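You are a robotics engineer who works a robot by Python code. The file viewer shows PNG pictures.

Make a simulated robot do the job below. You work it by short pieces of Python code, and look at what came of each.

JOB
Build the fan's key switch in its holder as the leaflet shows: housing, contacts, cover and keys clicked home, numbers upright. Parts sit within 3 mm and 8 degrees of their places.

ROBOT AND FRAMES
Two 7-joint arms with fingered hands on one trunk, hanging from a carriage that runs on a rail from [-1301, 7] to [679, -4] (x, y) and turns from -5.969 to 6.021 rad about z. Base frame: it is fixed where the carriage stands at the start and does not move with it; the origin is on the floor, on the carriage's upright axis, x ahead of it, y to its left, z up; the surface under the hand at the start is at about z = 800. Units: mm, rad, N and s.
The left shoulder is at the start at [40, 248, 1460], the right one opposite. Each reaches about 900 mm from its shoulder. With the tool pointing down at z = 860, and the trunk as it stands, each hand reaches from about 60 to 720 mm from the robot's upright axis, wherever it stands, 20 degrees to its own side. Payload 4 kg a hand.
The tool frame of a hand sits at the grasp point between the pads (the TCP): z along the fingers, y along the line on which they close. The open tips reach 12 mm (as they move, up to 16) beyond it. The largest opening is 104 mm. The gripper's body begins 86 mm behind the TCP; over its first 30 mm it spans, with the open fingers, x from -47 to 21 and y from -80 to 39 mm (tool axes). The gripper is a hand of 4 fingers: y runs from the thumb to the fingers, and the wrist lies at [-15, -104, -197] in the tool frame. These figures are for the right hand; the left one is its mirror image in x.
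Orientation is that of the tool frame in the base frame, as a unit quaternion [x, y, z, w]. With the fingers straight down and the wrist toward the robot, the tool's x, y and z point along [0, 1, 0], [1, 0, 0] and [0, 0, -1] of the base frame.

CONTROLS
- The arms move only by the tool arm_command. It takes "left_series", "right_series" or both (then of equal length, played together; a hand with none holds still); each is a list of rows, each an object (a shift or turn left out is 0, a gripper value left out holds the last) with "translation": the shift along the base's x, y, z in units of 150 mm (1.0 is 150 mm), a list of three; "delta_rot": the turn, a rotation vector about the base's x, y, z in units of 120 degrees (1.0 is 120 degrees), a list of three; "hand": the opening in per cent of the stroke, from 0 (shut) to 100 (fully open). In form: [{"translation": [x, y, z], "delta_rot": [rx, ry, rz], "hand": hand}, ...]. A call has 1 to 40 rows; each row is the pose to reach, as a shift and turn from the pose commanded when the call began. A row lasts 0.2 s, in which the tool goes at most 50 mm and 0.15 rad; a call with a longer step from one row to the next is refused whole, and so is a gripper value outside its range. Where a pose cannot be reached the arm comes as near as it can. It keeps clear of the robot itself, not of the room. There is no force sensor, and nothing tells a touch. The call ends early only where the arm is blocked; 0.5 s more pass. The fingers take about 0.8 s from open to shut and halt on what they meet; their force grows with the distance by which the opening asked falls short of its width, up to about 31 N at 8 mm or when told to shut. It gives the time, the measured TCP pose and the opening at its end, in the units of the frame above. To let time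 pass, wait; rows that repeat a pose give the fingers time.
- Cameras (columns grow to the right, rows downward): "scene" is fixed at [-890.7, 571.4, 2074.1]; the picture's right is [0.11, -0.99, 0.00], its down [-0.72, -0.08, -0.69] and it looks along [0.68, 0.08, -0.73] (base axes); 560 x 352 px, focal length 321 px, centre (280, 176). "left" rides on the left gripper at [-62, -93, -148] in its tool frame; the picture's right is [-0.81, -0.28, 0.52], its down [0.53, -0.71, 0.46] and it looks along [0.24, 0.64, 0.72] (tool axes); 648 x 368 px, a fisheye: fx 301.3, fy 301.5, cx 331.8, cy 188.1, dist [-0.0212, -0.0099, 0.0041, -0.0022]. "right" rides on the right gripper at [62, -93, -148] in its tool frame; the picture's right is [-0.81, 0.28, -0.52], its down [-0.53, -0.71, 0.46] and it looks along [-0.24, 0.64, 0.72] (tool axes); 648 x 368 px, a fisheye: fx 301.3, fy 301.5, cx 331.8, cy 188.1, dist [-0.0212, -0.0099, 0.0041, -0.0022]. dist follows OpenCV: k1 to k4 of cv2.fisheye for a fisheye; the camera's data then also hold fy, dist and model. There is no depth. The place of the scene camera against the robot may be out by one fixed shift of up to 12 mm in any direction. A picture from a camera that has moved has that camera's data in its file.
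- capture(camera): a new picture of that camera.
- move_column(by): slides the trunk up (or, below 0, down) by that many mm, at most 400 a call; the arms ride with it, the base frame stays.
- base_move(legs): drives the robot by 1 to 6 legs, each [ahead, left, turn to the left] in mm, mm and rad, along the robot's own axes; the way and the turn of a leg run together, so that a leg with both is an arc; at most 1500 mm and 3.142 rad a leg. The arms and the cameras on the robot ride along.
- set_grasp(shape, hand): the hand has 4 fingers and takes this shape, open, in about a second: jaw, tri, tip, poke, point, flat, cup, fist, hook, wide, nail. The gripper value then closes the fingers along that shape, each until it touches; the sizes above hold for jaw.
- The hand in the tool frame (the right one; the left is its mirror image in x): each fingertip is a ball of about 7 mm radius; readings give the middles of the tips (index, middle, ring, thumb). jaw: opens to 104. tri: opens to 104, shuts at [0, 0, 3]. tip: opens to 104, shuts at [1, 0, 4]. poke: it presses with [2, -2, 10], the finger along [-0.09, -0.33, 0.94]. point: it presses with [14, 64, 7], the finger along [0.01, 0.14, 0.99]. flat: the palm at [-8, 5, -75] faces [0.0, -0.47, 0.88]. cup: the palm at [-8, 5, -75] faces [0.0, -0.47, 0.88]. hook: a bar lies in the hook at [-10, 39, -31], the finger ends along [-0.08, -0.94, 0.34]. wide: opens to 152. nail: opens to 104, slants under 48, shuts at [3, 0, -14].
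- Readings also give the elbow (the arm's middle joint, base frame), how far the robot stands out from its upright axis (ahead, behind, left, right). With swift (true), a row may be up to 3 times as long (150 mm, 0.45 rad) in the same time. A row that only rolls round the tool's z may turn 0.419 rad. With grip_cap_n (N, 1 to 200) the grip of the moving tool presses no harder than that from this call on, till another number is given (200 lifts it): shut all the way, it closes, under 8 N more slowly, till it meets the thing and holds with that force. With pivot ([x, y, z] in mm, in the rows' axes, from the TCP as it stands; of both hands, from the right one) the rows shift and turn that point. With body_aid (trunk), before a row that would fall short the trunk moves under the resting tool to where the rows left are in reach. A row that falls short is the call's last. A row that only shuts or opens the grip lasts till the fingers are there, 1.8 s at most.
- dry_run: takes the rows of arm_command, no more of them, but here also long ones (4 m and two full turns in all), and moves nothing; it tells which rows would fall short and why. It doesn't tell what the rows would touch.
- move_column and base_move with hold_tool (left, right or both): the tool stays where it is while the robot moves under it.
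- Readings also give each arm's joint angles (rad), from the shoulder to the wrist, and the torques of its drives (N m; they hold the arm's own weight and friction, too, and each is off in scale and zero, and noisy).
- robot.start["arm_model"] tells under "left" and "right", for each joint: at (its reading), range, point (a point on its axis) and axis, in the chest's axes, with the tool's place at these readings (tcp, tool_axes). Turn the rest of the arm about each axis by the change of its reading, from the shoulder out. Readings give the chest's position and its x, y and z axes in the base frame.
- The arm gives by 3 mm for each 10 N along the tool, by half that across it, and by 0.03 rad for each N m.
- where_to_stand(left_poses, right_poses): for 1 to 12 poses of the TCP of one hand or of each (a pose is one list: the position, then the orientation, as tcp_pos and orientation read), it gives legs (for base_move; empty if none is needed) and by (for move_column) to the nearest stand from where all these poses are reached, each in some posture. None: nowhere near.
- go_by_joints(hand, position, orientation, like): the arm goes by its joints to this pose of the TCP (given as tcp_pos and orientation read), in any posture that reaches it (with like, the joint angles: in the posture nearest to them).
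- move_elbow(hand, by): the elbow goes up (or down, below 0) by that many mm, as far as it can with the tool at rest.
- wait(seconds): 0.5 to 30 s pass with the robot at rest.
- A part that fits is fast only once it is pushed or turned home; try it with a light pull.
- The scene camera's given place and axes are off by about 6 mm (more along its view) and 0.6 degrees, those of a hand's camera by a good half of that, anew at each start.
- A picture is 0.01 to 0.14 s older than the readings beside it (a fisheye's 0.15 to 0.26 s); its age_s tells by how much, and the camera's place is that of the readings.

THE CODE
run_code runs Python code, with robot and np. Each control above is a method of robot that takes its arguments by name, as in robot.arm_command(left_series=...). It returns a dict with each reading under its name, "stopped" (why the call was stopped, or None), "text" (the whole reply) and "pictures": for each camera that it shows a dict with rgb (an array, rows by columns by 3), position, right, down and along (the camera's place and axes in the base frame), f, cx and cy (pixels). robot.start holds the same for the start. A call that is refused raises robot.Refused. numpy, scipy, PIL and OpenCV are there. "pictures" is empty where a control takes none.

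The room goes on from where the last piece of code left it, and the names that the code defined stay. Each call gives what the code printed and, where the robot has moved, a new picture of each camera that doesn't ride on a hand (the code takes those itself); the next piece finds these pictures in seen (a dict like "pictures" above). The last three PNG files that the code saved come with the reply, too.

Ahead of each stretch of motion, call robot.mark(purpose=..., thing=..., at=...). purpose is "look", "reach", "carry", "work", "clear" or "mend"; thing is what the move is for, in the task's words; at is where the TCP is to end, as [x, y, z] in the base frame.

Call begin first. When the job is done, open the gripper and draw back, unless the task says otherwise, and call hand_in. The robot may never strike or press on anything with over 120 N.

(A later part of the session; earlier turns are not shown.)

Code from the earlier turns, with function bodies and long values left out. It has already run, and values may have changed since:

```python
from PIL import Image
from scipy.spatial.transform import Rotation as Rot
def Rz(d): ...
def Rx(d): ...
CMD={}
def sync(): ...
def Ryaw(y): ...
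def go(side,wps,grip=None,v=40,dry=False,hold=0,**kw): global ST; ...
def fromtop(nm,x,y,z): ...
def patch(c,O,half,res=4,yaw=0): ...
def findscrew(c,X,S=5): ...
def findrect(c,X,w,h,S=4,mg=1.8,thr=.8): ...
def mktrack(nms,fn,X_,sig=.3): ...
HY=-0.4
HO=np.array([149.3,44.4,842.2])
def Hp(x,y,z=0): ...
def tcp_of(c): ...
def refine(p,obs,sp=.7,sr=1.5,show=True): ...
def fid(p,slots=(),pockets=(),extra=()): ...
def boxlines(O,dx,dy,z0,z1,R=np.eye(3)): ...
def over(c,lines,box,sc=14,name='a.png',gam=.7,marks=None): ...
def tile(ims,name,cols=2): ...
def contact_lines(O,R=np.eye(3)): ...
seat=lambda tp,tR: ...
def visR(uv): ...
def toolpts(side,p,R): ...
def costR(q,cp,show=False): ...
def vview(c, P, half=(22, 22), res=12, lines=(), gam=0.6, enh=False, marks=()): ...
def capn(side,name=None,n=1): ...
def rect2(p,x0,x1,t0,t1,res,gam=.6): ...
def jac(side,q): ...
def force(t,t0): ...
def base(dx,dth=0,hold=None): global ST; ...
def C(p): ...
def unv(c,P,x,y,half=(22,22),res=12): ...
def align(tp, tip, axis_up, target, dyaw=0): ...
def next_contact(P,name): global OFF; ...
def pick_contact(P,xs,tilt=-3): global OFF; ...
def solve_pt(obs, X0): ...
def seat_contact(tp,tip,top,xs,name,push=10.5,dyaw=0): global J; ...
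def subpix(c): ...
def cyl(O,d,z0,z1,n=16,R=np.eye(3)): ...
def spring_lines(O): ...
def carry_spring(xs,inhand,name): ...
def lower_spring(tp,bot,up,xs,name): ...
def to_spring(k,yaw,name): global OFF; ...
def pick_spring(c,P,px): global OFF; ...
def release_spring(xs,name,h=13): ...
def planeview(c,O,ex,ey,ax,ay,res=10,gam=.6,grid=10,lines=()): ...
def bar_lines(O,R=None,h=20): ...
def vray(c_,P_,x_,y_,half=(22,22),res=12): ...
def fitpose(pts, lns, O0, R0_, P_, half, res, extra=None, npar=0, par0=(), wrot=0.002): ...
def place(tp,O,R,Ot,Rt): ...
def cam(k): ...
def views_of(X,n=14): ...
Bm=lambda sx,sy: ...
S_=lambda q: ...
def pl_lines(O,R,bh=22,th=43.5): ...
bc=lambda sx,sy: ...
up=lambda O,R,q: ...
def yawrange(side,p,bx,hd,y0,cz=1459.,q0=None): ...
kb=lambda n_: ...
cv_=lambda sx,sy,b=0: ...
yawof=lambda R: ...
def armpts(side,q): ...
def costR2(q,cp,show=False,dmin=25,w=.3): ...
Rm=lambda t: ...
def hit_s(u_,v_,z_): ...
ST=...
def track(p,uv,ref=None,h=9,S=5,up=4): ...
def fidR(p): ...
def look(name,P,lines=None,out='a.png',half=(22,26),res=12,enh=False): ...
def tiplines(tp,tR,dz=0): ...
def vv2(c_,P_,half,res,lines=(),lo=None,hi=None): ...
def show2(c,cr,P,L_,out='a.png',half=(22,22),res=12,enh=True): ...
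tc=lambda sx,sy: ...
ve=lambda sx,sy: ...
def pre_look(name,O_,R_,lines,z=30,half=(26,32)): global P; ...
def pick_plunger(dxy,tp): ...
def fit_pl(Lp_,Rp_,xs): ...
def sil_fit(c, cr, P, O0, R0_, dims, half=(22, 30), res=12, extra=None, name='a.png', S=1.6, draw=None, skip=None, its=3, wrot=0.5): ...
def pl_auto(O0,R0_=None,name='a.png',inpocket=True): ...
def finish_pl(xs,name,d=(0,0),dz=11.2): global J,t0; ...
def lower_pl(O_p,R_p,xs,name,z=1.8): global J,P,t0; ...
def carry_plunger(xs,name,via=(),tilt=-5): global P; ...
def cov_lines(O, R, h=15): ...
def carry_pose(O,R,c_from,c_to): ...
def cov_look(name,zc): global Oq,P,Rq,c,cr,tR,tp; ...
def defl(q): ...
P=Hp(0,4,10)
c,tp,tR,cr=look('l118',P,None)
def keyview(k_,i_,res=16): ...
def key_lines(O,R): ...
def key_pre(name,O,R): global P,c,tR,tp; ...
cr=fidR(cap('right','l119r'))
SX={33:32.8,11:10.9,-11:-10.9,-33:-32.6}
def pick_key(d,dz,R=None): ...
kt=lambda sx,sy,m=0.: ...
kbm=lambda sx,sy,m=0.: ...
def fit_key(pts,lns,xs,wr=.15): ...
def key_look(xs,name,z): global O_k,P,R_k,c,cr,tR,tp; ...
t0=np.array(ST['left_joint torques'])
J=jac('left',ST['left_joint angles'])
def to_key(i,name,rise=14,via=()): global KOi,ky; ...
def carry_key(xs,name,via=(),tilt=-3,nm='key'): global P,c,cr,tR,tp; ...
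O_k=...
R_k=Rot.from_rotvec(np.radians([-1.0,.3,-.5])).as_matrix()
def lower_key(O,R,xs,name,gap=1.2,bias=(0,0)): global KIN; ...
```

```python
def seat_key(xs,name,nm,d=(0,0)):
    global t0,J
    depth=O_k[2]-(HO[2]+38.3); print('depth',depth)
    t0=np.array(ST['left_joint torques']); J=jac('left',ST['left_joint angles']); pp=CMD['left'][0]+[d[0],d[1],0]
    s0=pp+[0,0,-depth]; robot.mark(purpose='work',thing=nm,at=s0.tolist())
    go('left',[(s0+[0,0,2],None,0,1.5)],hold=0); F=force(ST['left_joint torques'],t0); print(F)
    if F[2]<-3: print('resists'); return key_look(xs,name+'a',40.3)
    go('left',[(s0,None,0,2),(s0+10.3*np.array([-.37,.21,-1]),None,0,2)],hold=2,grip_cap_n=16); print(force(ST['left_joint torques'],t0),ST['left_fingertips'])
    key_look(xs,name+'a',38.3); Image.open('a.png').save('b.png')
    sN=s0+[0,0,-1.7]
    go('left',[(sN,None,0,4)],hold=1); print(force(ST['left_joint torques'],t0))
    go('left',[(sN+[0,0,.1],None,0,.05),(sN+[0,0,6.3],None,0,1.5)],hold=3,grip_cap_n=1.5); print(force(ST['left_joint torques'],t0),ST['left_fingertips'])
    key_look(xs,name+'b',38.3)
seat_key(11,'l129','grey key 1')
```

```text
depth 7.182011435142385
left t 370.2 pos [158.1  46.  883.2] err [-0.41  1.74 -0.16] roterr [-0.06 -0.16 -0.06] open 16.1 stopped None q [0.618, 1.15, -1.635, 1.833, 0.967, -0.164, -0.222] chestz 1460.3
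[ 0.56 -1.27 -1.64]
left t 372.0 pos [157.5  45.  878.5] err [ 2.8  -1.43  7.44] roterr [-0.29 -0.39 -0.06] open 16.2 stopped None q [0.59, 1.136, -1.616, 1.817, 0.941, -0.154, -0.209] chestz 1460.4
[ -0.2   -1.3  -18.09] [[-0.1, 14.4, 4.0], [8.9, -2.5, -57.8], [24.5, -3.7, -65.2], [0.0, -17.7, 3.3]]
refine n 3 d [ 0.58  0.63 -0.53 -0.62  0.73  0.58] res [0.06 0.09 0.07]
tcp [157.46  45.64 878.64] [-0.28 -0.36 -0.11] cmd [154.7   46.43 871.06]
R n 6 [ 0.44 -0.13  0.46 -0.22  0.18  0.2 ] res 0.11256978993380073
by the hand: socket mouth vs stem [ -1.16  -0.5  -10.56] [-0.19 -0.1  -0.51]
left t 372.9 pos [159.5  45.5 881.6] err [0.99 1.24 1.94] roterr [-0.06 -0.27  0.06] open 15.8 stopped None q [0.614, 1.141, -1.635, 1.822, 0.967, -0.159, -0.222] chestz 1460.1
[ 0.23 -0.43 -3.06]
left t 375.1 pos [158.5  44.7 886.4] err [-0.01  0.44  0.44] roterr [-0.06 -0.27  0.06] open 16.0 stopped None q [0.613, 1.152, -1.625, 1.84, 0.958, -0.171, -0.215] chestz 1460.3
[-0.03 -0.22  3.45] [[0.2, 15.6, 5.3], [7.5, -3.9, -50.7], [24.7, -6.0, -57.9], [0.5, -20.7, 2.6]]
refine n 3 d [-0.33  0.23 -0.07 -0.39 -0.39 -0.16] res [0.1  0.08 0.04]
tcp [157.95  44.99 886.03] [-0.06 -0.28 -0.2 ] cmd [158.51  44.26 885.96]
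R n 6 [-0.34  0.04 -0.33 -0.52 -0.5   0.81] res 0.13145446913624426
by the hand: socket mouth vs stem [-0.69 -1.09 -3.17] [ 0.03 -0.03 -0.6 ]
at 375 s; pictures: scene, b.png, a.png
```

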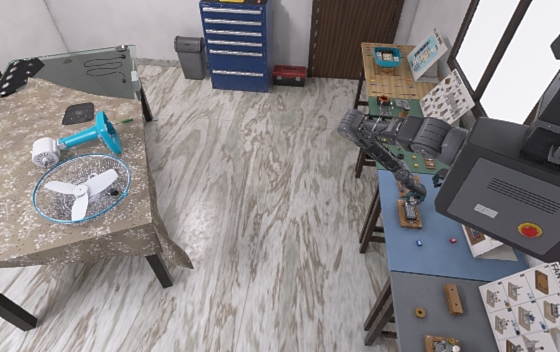

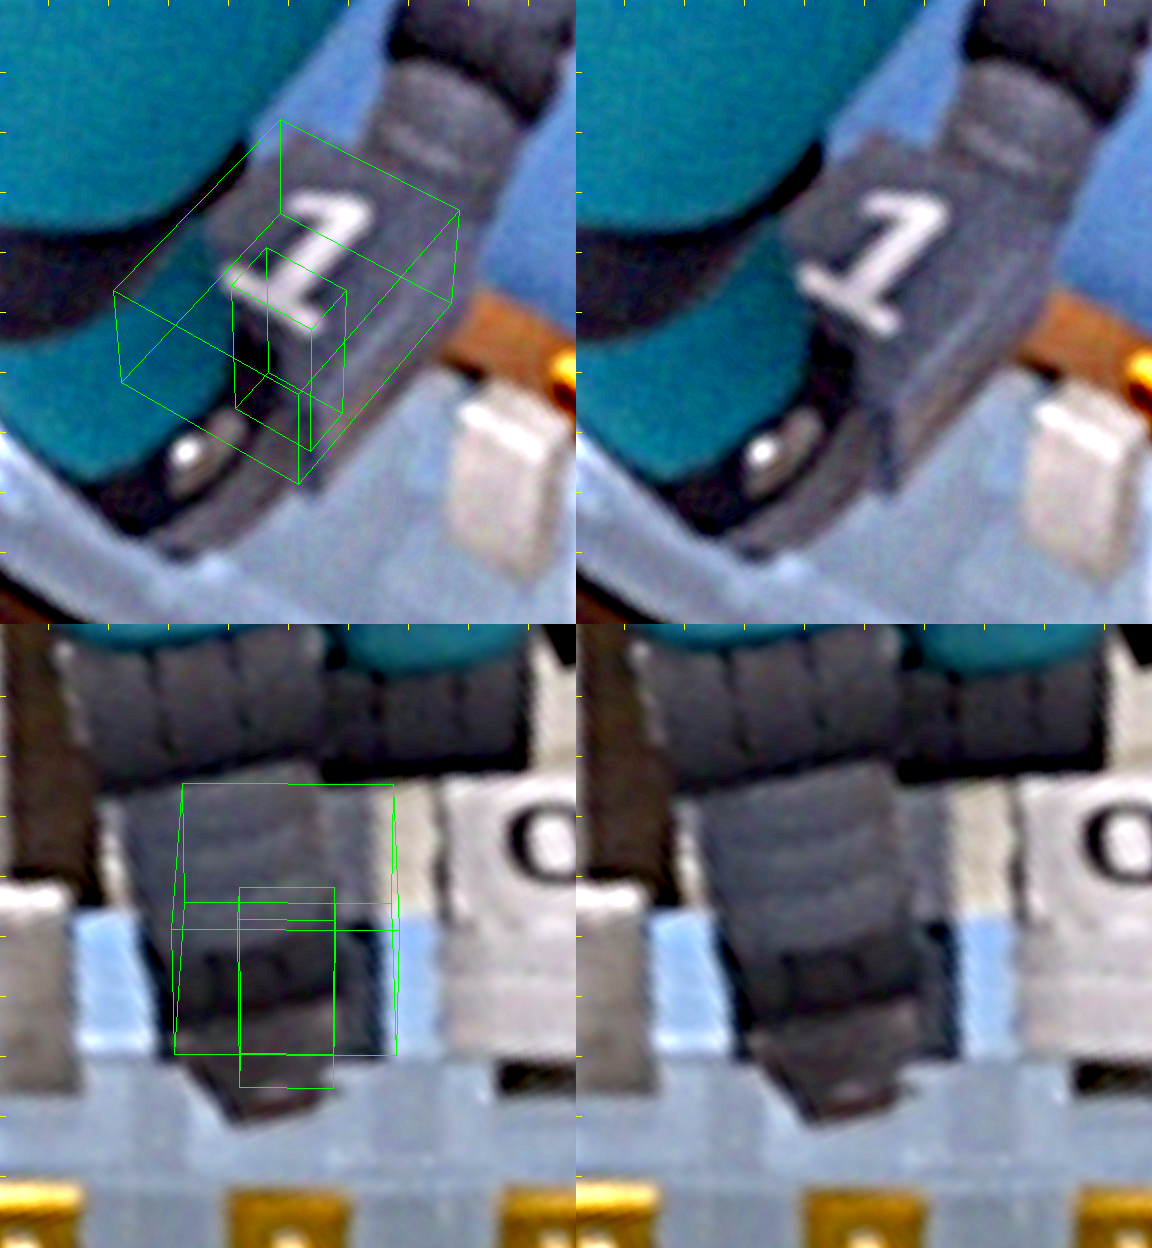

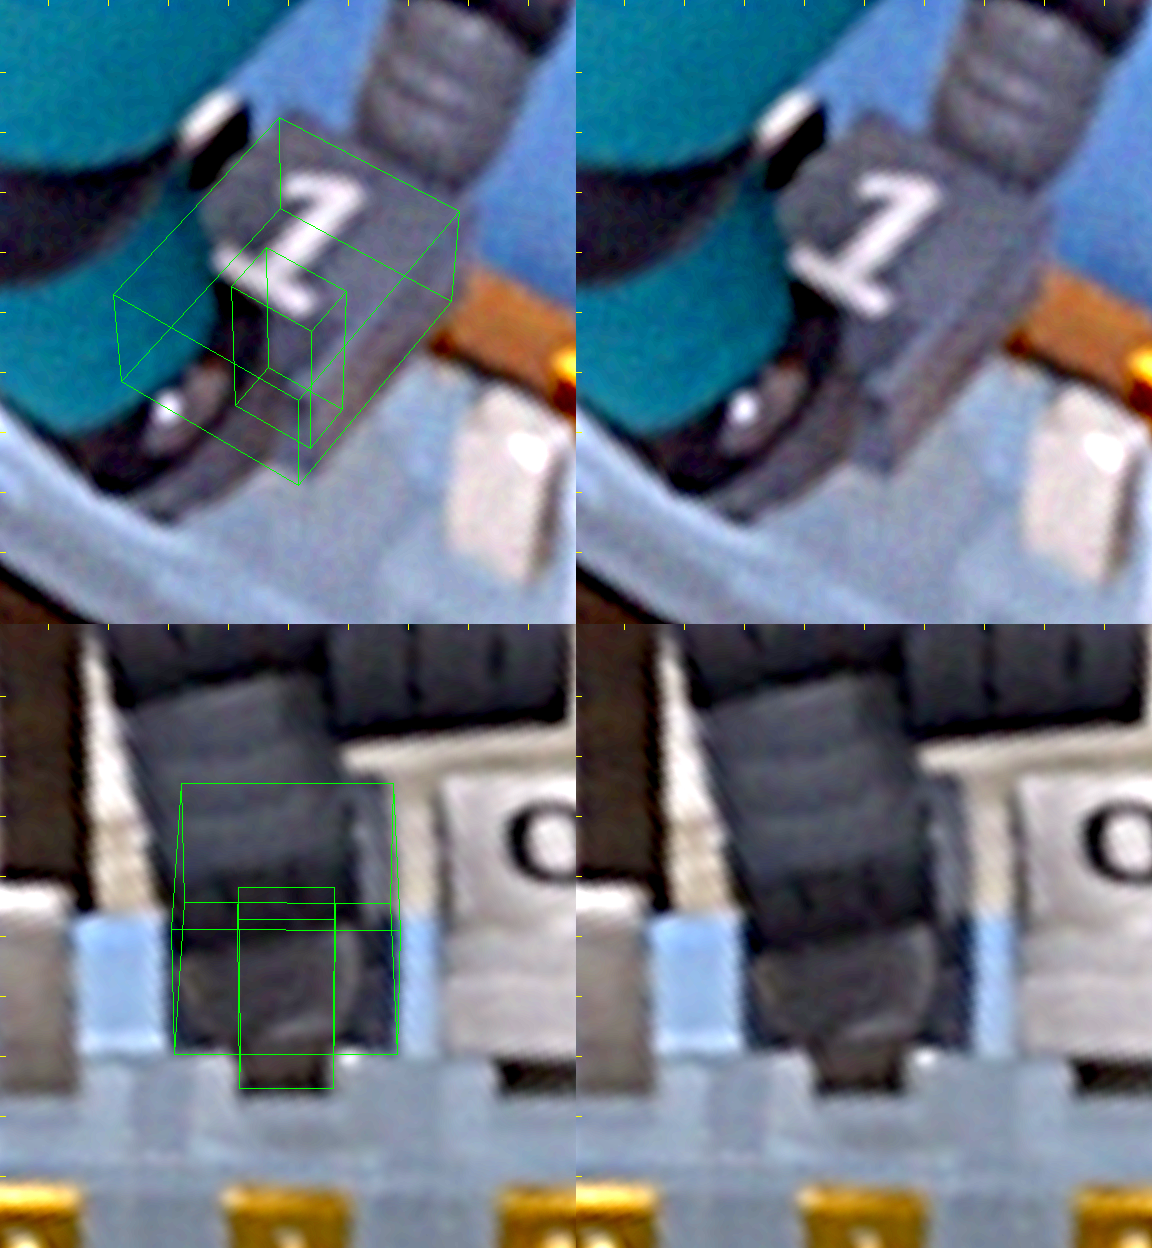

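```python
to_key(2,'l130',via=[((70,35,905),Ryaw(-40))])
```

```text
left t 376.2 pos [158.9  44.3 887.1] err [0.39 0.04 1.14] roterr [-0.06 -0.27  0.06] open 37.2 stopped None q [0.613, 1.154, -1.623, 1.843, 0.958, -0.173, -0.213] chestz 1460.3
[[-0.3, 25.3, 4.1], [8.3, -3.8, -48.0], [25.9, -7.2, -55.6], [0.4, -26.6, 3.1]]
left t 380.9 pos [-13.   23.2 834. ] err [-0.13  1.72  0.6 ] roterr [ 0.34 -0.12 -0.02] open 40.1 stopped None q [-0.592, 0.222, -0.712, 1.798, -0.927, -1.278, 1.759] chestz 1459.9
refine n 2 d [ 0.16 -0.64 -0.13  0.54 -0.39 -0.9 ] res [0.26 0.19]
tcp [-14.32  22.03 834.63] read [-13.   23.2 834. ] cmd [-12.87  21.48 833.4 ] [[0.0, 26.7, 3.7], [8.4, -3.8, -47.0], [25.9, -7.2, -55.6], [-0.2, -27.9, 3.1]]
R n 6 [-0.4   0.05 -0.23 -0.45 -0.38  0.66] res 0.1330715667679101
at 381 s; pictures: scene, a.png, b.png, c.png
```

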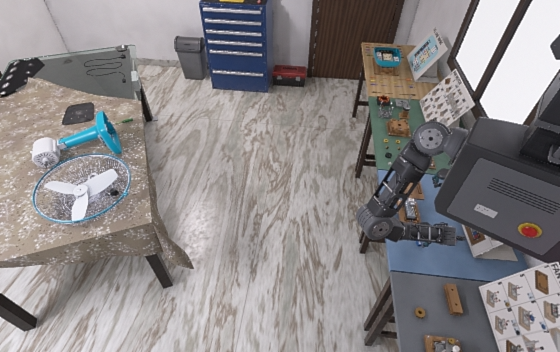

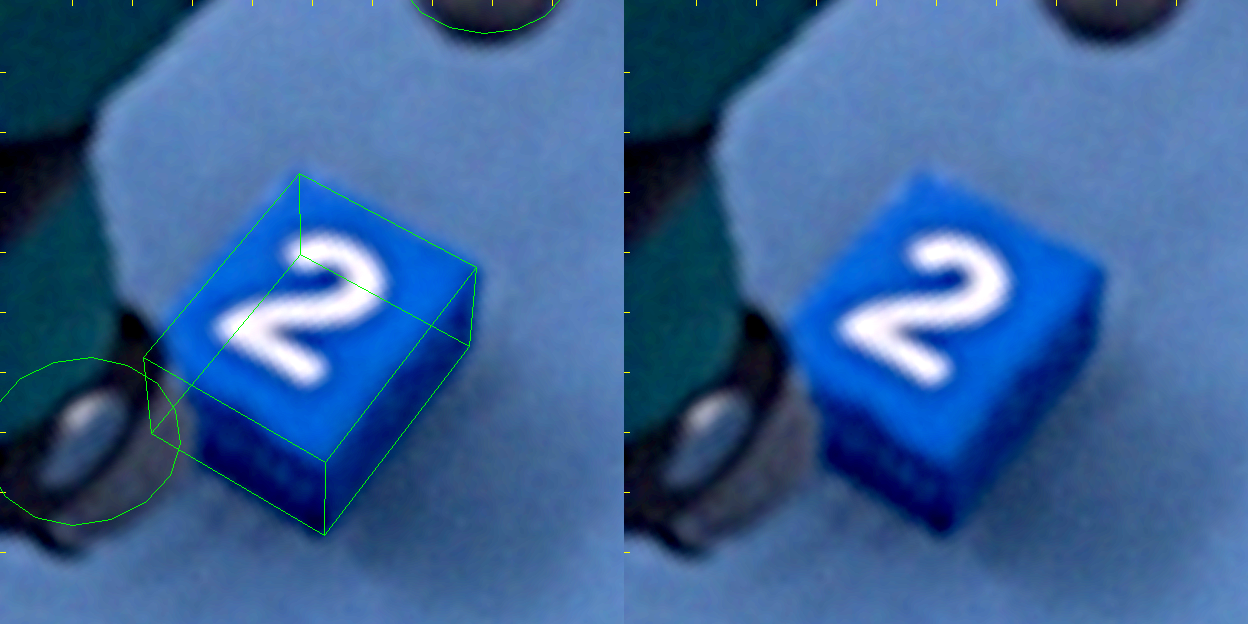

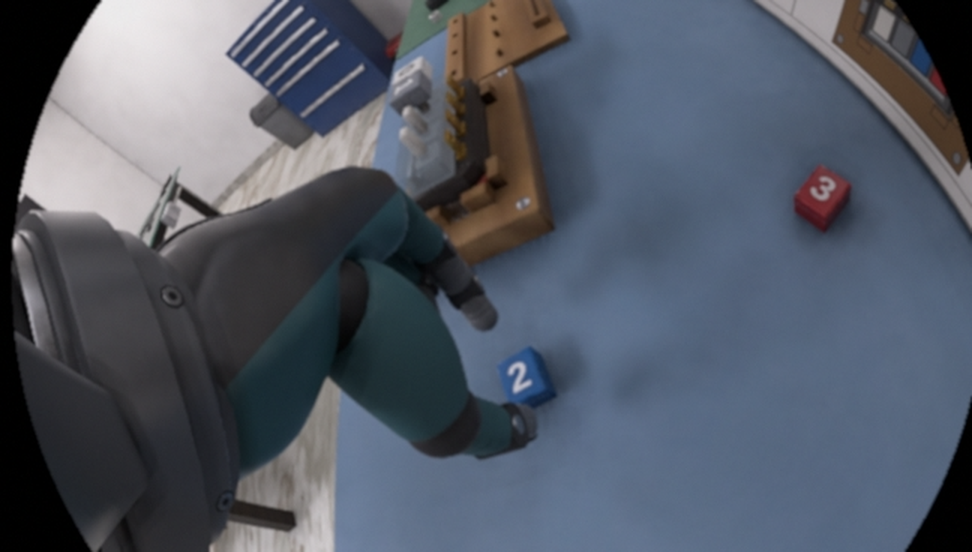

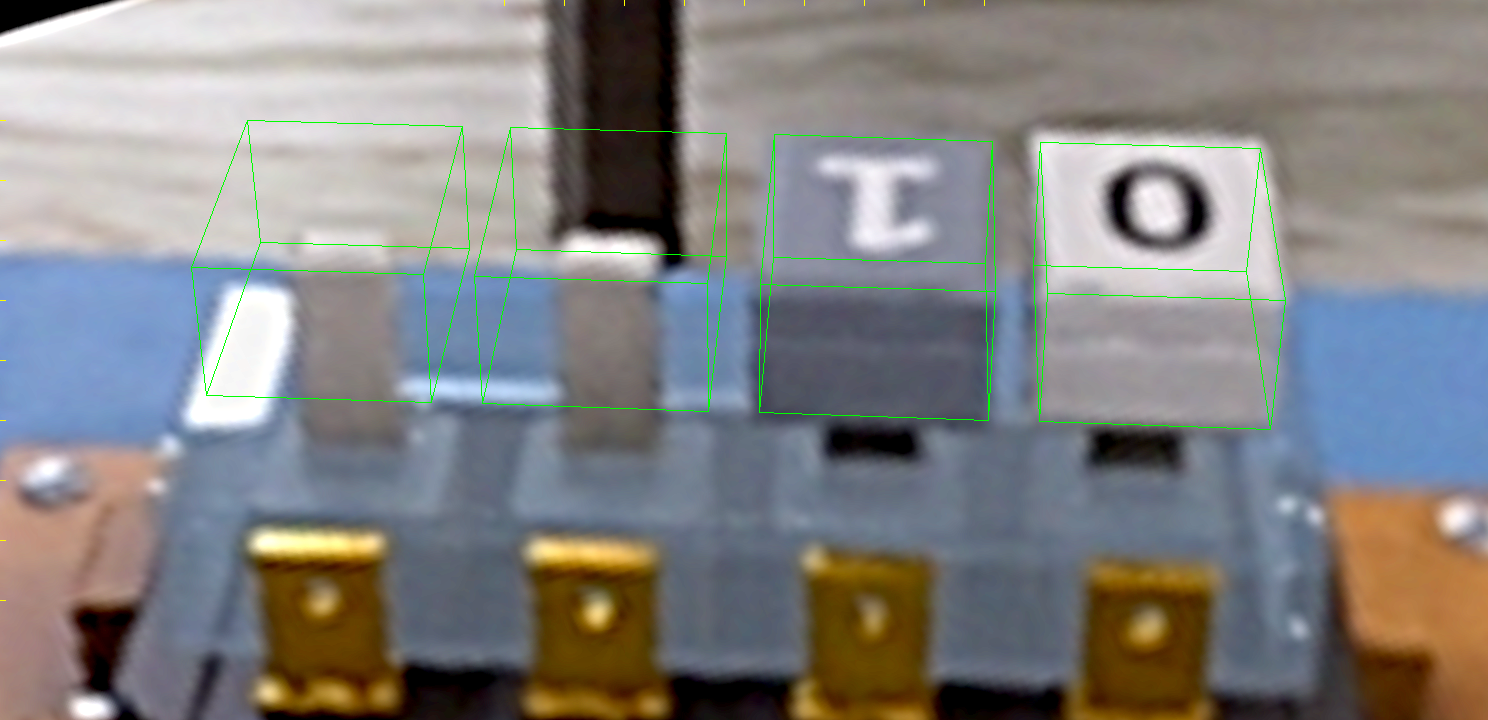

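```python
pick_key((.8,.3),-21.7)
carry_key(-11,'l131',via=[((65,35,910),Ryaw(-45))],nm='blue key 2')
```

```text
left t 383.3 pos [-13.6  22.4 812.2] err [-1.53  0.62  0.5 ] roterr [ 0.32  0.04 -0.02] open 17.5 stopped None q [-0.567, 0.206, -0.707, 1.719, -0.93, -1.239, 1.796] chestz 1459.9
[[-0.5, 15.7, 4.1], [7.5, -3.7, -51.1], [25.3, -7.1, -59.0], [0.1, -20.3, 2.8]]
left t 388.5 pos [138.4  46.8 891.8] err [0.39 1.22 0.8 ] roterr [-0.09 -0.35 -0.08] open 16.4 stopped None q [0.518, 1.182, -1.553, 1.895, 0.801, -0.164, -0.093] chestz 1458.8
[[-0.5, 15.7, 4.1], [8.0, -2.8, -59.5], [24.9, -4.2, -65.5], [-0.1, -19.0, 3.3]]
refine n 3 d [ 0.13 -0.67 -0.34  0.88  0.4   0.62] res [0.11 0.07 0.08]
tcp [138.72  47.78 891.32] [-0.31 -0.38  0.03] cmd [138.01  45.58 891.  ]
R n 6 [-0.37  0.1  -0.16 -0.31 -0.41  0.8 ] res 0.1714953314690604
at 389 s; pictures: scene, a.png
```

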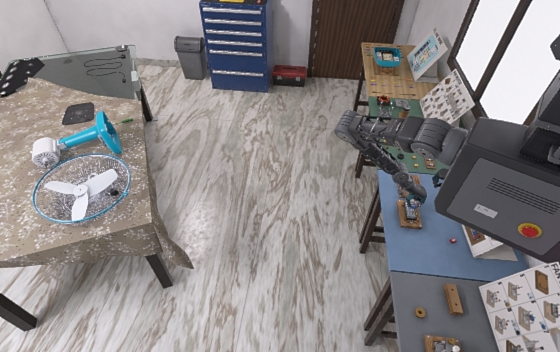

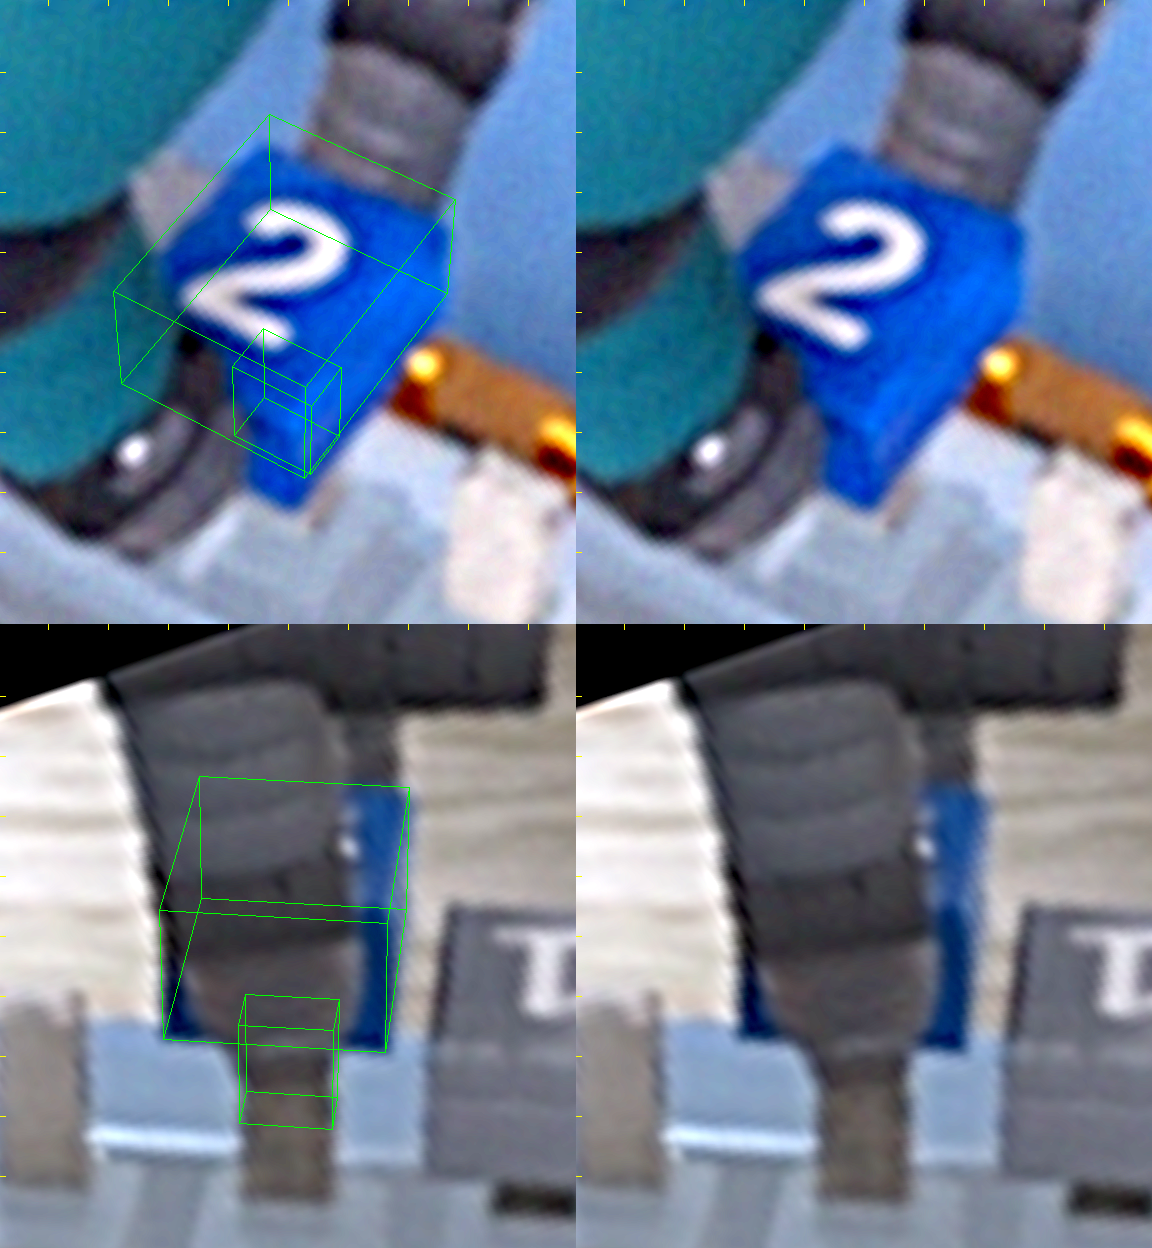

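```python
import inspect
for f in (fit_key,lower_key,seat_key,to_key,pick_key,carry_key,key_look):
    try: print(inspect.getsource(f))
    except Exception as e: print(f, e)
pts=[('left',263,143,kt(1,-1)),('left',448,230,kt(-1,-1)),('left',445,318,kbm(-1,-1)),('left',293,510,kbm(-1,1)),('left',293,428,kt(-1,1)),
('right',412,164,kt(1,1)),('right',391,288,kt(1,-1)),('right',390,427,kbm(1,-1)),('right',165,413,kbm(-1,-1))]
O_k,R_k=fit_key(pts,[],-11)
print(O_k,R_k)
```

```text
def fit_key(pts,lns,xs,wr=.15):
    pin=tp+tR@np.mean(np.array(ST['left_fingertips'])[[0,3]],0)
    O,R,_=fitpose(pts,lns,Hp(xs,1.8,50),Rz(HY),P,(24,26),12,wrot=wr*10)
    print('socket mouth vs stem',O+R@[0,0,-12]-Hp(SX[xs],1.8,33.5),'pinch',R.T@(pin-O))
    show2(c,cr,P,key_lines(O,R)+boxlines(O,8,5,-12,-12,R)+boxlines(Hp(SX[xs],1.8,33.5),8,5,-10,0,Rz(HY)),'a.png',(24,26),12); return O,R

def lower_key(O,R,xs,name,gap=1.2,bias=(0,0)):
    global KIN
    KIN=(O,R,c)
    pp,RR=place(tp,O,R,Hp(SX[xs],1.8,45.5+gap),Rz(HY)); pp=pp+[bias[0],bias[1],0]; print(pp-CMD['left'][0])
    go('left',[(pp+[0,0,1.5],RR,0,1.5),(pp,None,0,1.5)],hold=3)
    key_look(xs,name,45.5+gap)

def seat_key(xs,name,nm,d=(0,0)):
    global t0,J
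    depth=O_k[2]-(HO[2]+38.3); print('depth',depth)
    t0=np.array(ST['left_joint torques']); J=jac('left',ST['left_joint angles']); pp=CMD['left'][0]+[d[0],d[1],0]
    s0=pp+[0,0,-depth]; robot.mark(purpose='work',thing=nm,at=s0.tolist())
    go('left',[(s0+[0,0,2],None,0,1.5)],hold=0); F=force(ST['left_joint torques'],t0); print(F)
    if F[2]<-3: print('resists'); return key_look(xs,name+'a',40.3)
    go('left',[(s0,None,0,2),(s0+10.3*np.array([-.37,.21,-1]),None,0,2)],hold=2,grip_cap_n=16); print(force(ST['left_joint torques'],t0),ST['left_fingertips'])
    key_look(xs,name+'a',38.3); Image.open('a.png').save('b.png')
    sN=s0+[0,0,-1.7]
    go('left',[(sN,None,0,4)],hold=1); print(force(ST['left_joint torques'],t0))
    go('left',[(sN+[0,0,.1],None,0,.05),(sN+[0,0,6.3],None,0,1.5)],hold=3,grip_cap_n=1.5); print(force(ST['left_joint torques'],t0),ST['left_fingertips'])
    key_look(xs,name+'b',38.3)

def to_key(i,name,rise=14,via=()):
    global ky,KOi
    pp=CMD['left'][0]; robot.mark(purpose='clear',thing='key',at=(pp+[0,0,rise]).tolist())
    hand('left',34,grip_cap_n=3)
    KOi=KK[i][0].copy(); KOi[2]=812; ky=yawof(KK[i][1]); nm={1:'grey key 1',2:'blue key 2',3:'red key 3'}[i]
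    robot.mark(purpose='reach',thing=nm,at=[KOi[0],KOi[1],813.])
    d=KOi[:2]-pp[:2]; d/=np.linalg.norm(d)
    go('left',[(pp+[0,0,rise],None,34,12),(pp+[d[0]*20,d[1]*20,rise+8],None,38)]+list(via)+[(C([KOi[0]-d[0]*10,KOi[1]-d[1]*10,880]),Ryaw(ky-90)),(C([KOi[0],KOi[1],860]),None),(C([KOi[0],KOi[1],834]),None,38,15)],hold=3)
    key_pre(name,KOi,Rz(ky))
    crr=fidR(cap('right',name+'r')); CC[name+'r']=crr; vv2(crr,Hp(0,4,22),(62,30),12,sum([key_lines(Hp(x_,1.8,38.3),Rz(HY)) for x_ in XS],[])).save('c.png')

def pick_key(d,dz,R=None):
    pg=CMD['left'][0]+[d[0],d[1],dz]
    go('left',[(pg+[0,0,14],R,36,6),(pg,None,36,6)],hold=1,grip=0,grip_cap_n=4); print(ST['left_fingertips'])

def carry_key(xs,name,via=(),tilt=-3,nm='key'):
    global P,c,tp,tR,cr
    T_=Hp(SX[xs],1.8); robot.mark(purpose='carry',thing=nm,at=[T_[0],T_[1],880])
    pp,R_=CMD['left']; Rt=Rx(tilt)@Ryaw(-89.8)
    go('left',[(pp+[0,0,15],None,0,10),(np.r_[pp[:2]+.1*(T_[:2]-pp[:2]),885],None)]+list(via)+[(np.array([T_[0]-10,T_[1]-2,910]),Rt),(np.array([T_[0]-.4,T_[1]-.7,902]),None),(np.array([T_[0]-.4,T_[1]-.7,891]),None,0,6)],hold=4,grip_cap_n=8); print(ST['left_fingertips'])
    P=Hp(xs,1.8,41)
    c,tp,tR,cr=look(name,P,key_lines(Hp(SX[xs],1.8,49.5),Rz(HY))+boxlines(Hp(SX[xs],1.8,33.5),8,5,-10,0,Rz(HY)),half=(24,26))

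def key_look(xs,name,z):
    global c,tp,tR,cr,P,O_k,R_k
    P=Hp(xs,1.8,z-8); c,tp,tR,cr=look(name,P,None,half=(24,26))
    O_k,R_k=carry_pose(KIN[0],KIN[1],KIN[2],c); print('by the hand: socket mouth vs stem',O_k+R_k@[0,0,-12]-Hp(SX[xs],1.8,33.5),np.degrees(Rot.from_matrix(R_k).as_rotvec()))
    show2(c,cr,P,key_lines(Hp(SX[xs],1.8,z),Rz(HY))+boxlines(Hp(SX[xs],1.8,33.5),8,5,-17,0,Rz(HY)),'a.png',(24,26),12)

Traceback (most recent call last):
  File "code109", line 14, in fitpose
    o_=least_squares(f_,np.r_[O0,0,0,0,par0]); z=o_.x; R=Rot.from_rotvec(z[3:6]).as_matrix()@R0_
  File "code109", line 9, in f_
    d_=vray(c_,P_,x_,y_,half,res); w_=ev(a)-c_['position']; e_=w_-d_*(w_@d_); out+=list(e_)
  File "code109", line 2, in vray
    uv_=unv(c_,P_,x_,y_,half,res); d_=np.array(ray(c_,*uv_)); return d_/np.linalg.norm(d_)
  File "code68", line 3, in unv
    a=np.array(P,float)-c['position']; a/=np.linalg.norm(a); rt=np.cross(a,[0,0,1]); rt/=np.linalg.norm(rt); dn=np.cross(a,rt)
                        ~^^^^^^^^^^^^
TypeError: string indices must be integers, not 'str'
at 389 s; pictures: none, as the robot has not moved
```

```python
cm={'left':c,'right':cr}
pts2=[(cm[p[0]],)+tuple(p[1:]) for p in pts]
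O_k,R_k=fit_key(pts2,[],-11)
print(O_k,R_k)
```

```text
O [138.06  48.63 890.33] rot [-2.23 -1.2  -0.74] par [] res [ 0.4 -0.   0.2  0.3  0.1  0.   0.6  0.3  0.   0.1 -0.   0.   0.1 -0.1  0.1 -0.4 -0.2 -0.3 -0.5 -0.2 -0.3 -0.5  0.1  0.2 -0.  -0.  -0. ]
socket mouth vs stem [-0.1   1.89  2.64] pinch [ 0.31  0.7  -2.78]
[138.06  48.63 890.33] [[ 1.    0.01 -0.02]
 [-0.01  1.    0.04]
 [ 0.02 -0.04  1.  ]]
at 389 s; pictures: a.png
```

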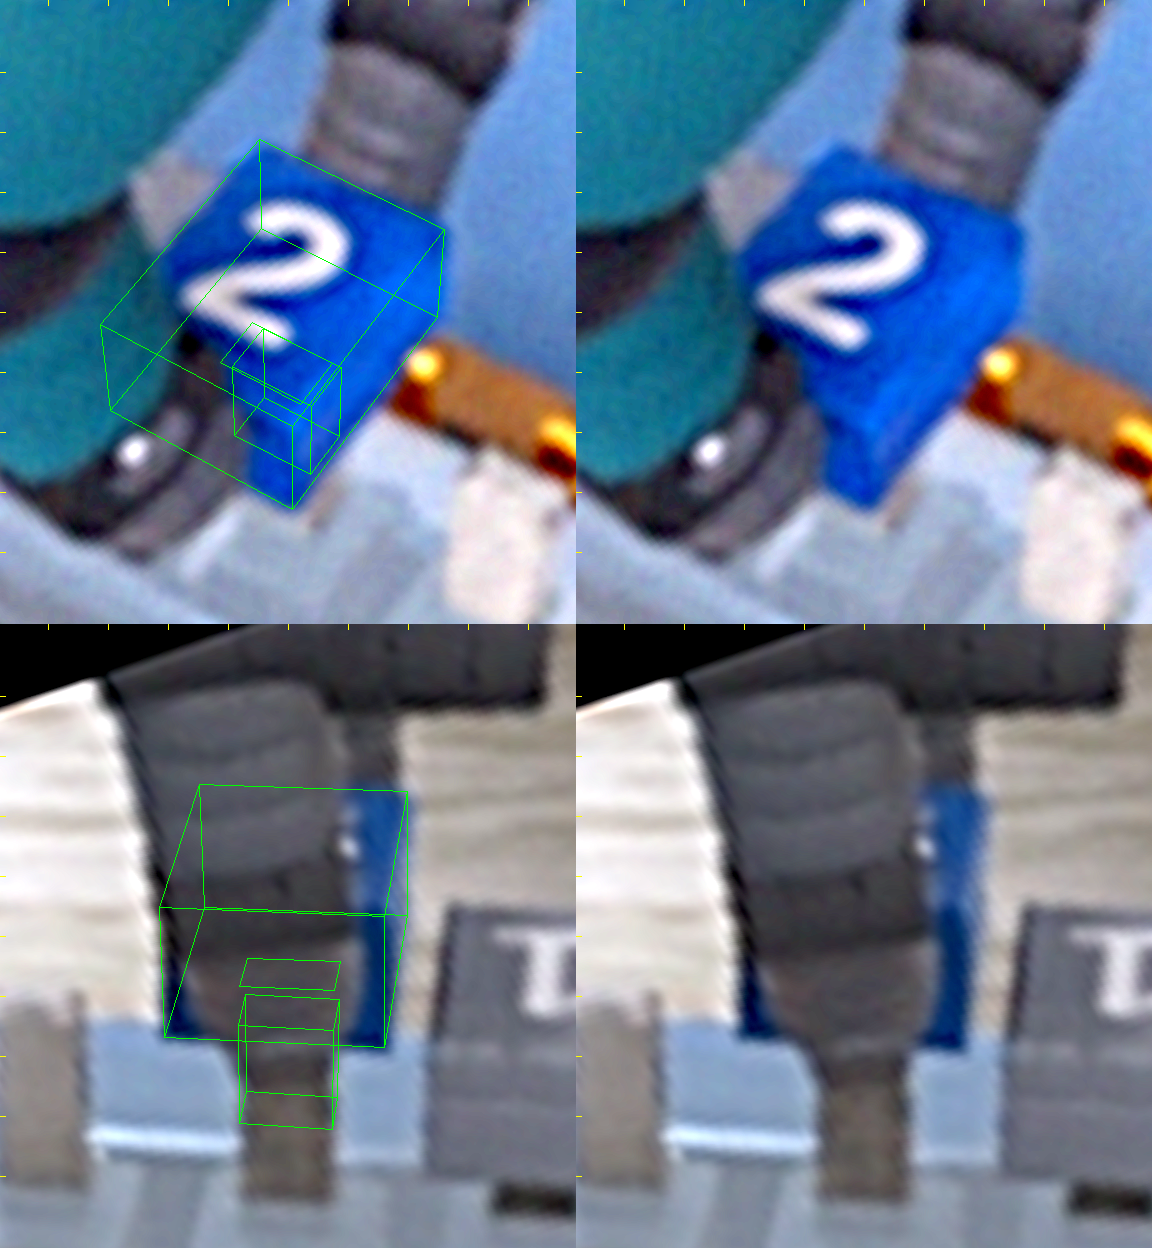

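```python
lower_key(O_k,R_k,-11,'l132',bias=(0,.4))
```

```text
[ 0.38 -1.99 -1.48]
left t 391.4 pos [139.   43.5 890.1] err [ 0.61 -0.09  0.58] roterr [-0.15 -0.38 -0.22] open 16.4 stopped None q [0.564, 1.161, -1.583, 1.892, 0.852, -0.223, -0.106] chestz 1458.8
refine n 3 d [ 0.66 -0.39  0.02  0.32  0.62 -0.45] res [0.03 0.05 0.04]
tcp [138.9   44.27 890.19] [-0.15 -0.35 -0.37] cmd [138.39  43.59 889.52]
R n 6 [-0.39  0.04 -0.11 -0.35 -0.47  0.8 ] res 0.1605038036628912
by the hand: socket mouth vs stem [-0.2  -1.07  1.54] [ 0.16  0.03 -0.79]
at 391 s; pictures: scene, a.png
```

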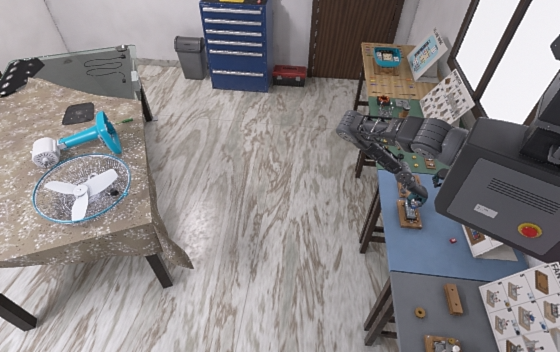

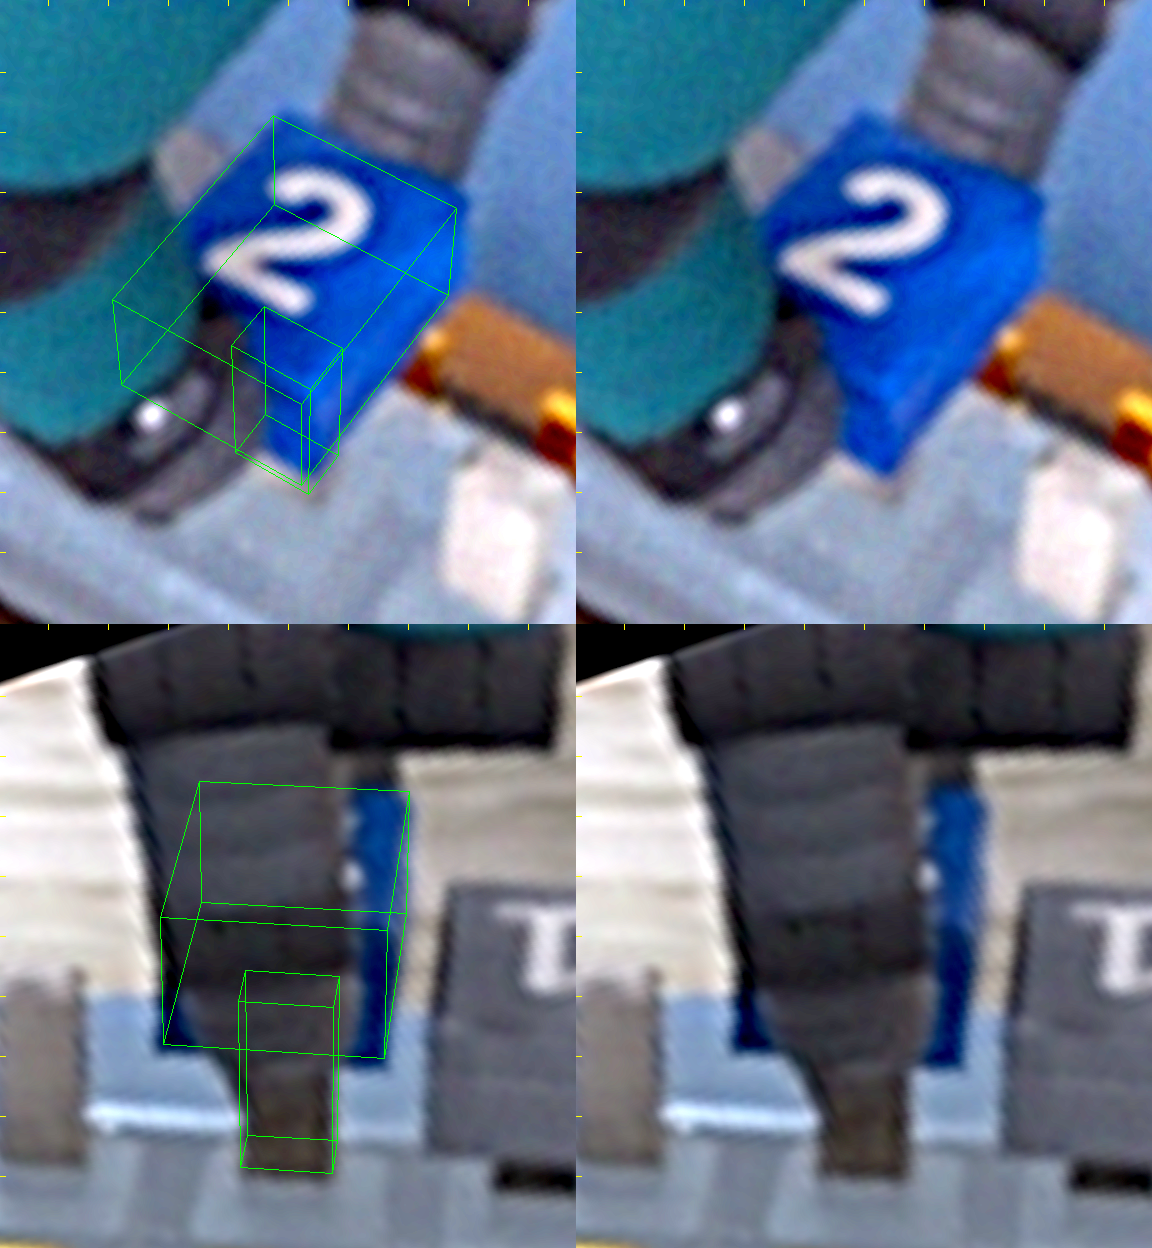

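```python
pp=CMD['left'][0]
go('left',[(pp+[0.15,0.9,-0.5],None,0,1.5)],hold=1)
O_k=O_k+[0.15,0.9,-0.5]
seat_key(-11,'l133','blue key 2')
```

```text
left t 391.9 pos [139.6  44.7 889.6] err [1.06 0.21 0.58] roterr [-0.15 -0.38 -0.22] open 16.4 stopped None q [0.569, 1.161, -1.59, 1.887, 0.86, -0.218, -0.113] chestz 1458.8
depth 8.23886842336833
left t 393.2 pos [139.3  44.1 884.8] err [ 0.76 -0.39  2.02] roterr [-0.15 -0.38 -0.22] open 17.9 stopped None q [0.564, 1.15, -1.59, 1.871, 0.857, -0.211, -0.113] chestz 1458.8
[-0.1  -1.36 -2.81]
left t 395.4 pos [139.3  44.9 878.7] err [ 4.57 -1.75  8.22] roterr [-0.49 -0.61 -0.1 ] open 17.3 stopped None q [0.541, 1.14, -1.578, 1.854, 0.838, -0.194, -0.106] chestz 1459.6
[ -2.36  -1.2  -19.67] [[-7.1, 14.4, 3.7], [8.0, -2.8, -59.5], [24.9, -4.2, -65.5], [0.0, -17.8, 2.9]]
refine n 3 d [ 1.19  0.45 -0.05  0.15  1.64  1.35] res [0.21 0.15 0.15]
tcp [138.8   45.34 878.61] [-0.6  -0.53 -0.2 ] cmd [134.73  46.65 870.48]
R n 6 [ 0.55  0.13  0.74 -0.14  0.42  0.13] res 0.10280431211458564
by the hand: socket mouth vs stem [ -0.27  -0.11 -10.05] [-0.3  -0.15 -0.63]
left t 396.9 pos [141.5  45.  879.9] err [2.96 0.51 0.82] roterr [-0.04 -0.38 -0.34] open 16.0 stopped None q [0.565, 1.145, -1.597, 1.857, 0.862, -0.201, -0.122] chestz 1459.5
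[-2.83 -0.29 -3.06]
left t 399.3 pos [137.9  46.1 885.8] err [-0.64  1.61  0.42] roterr [-0.04 -0.15 -0.23] open 16.1 stopped None q [0.564, 1.157, -1.59, 1.88, 0.859, -0.213, -0.115] chestz 1459.0
[-0.08 -1.31 -1.59] [[-0.6, 15.3, 5.3], [7.8, -4.3, -52.0], [24.8, -7.5, -57.9], [0.4, -20.4, 3.6]]
refine n 3 d [ 0.45 -0.13  0.14  0.36  0.6   0.09] res [0.06 0.03 0.05]
tcp [139.    46.74 886.32] [-0.08 -0.31 -0.32] cmd [138.54  44.49 885.38]
R n 6 [-0.36  0.14 -0.19 -0.35 -0.39  0.84] res 0.1511567345324636
by the hand: socket mouth vs stem [-0.11  1.41 -2.33] [ 0.23  0.07 -0.75]
at 399 s; pictures: scene, b.png, a.png
```

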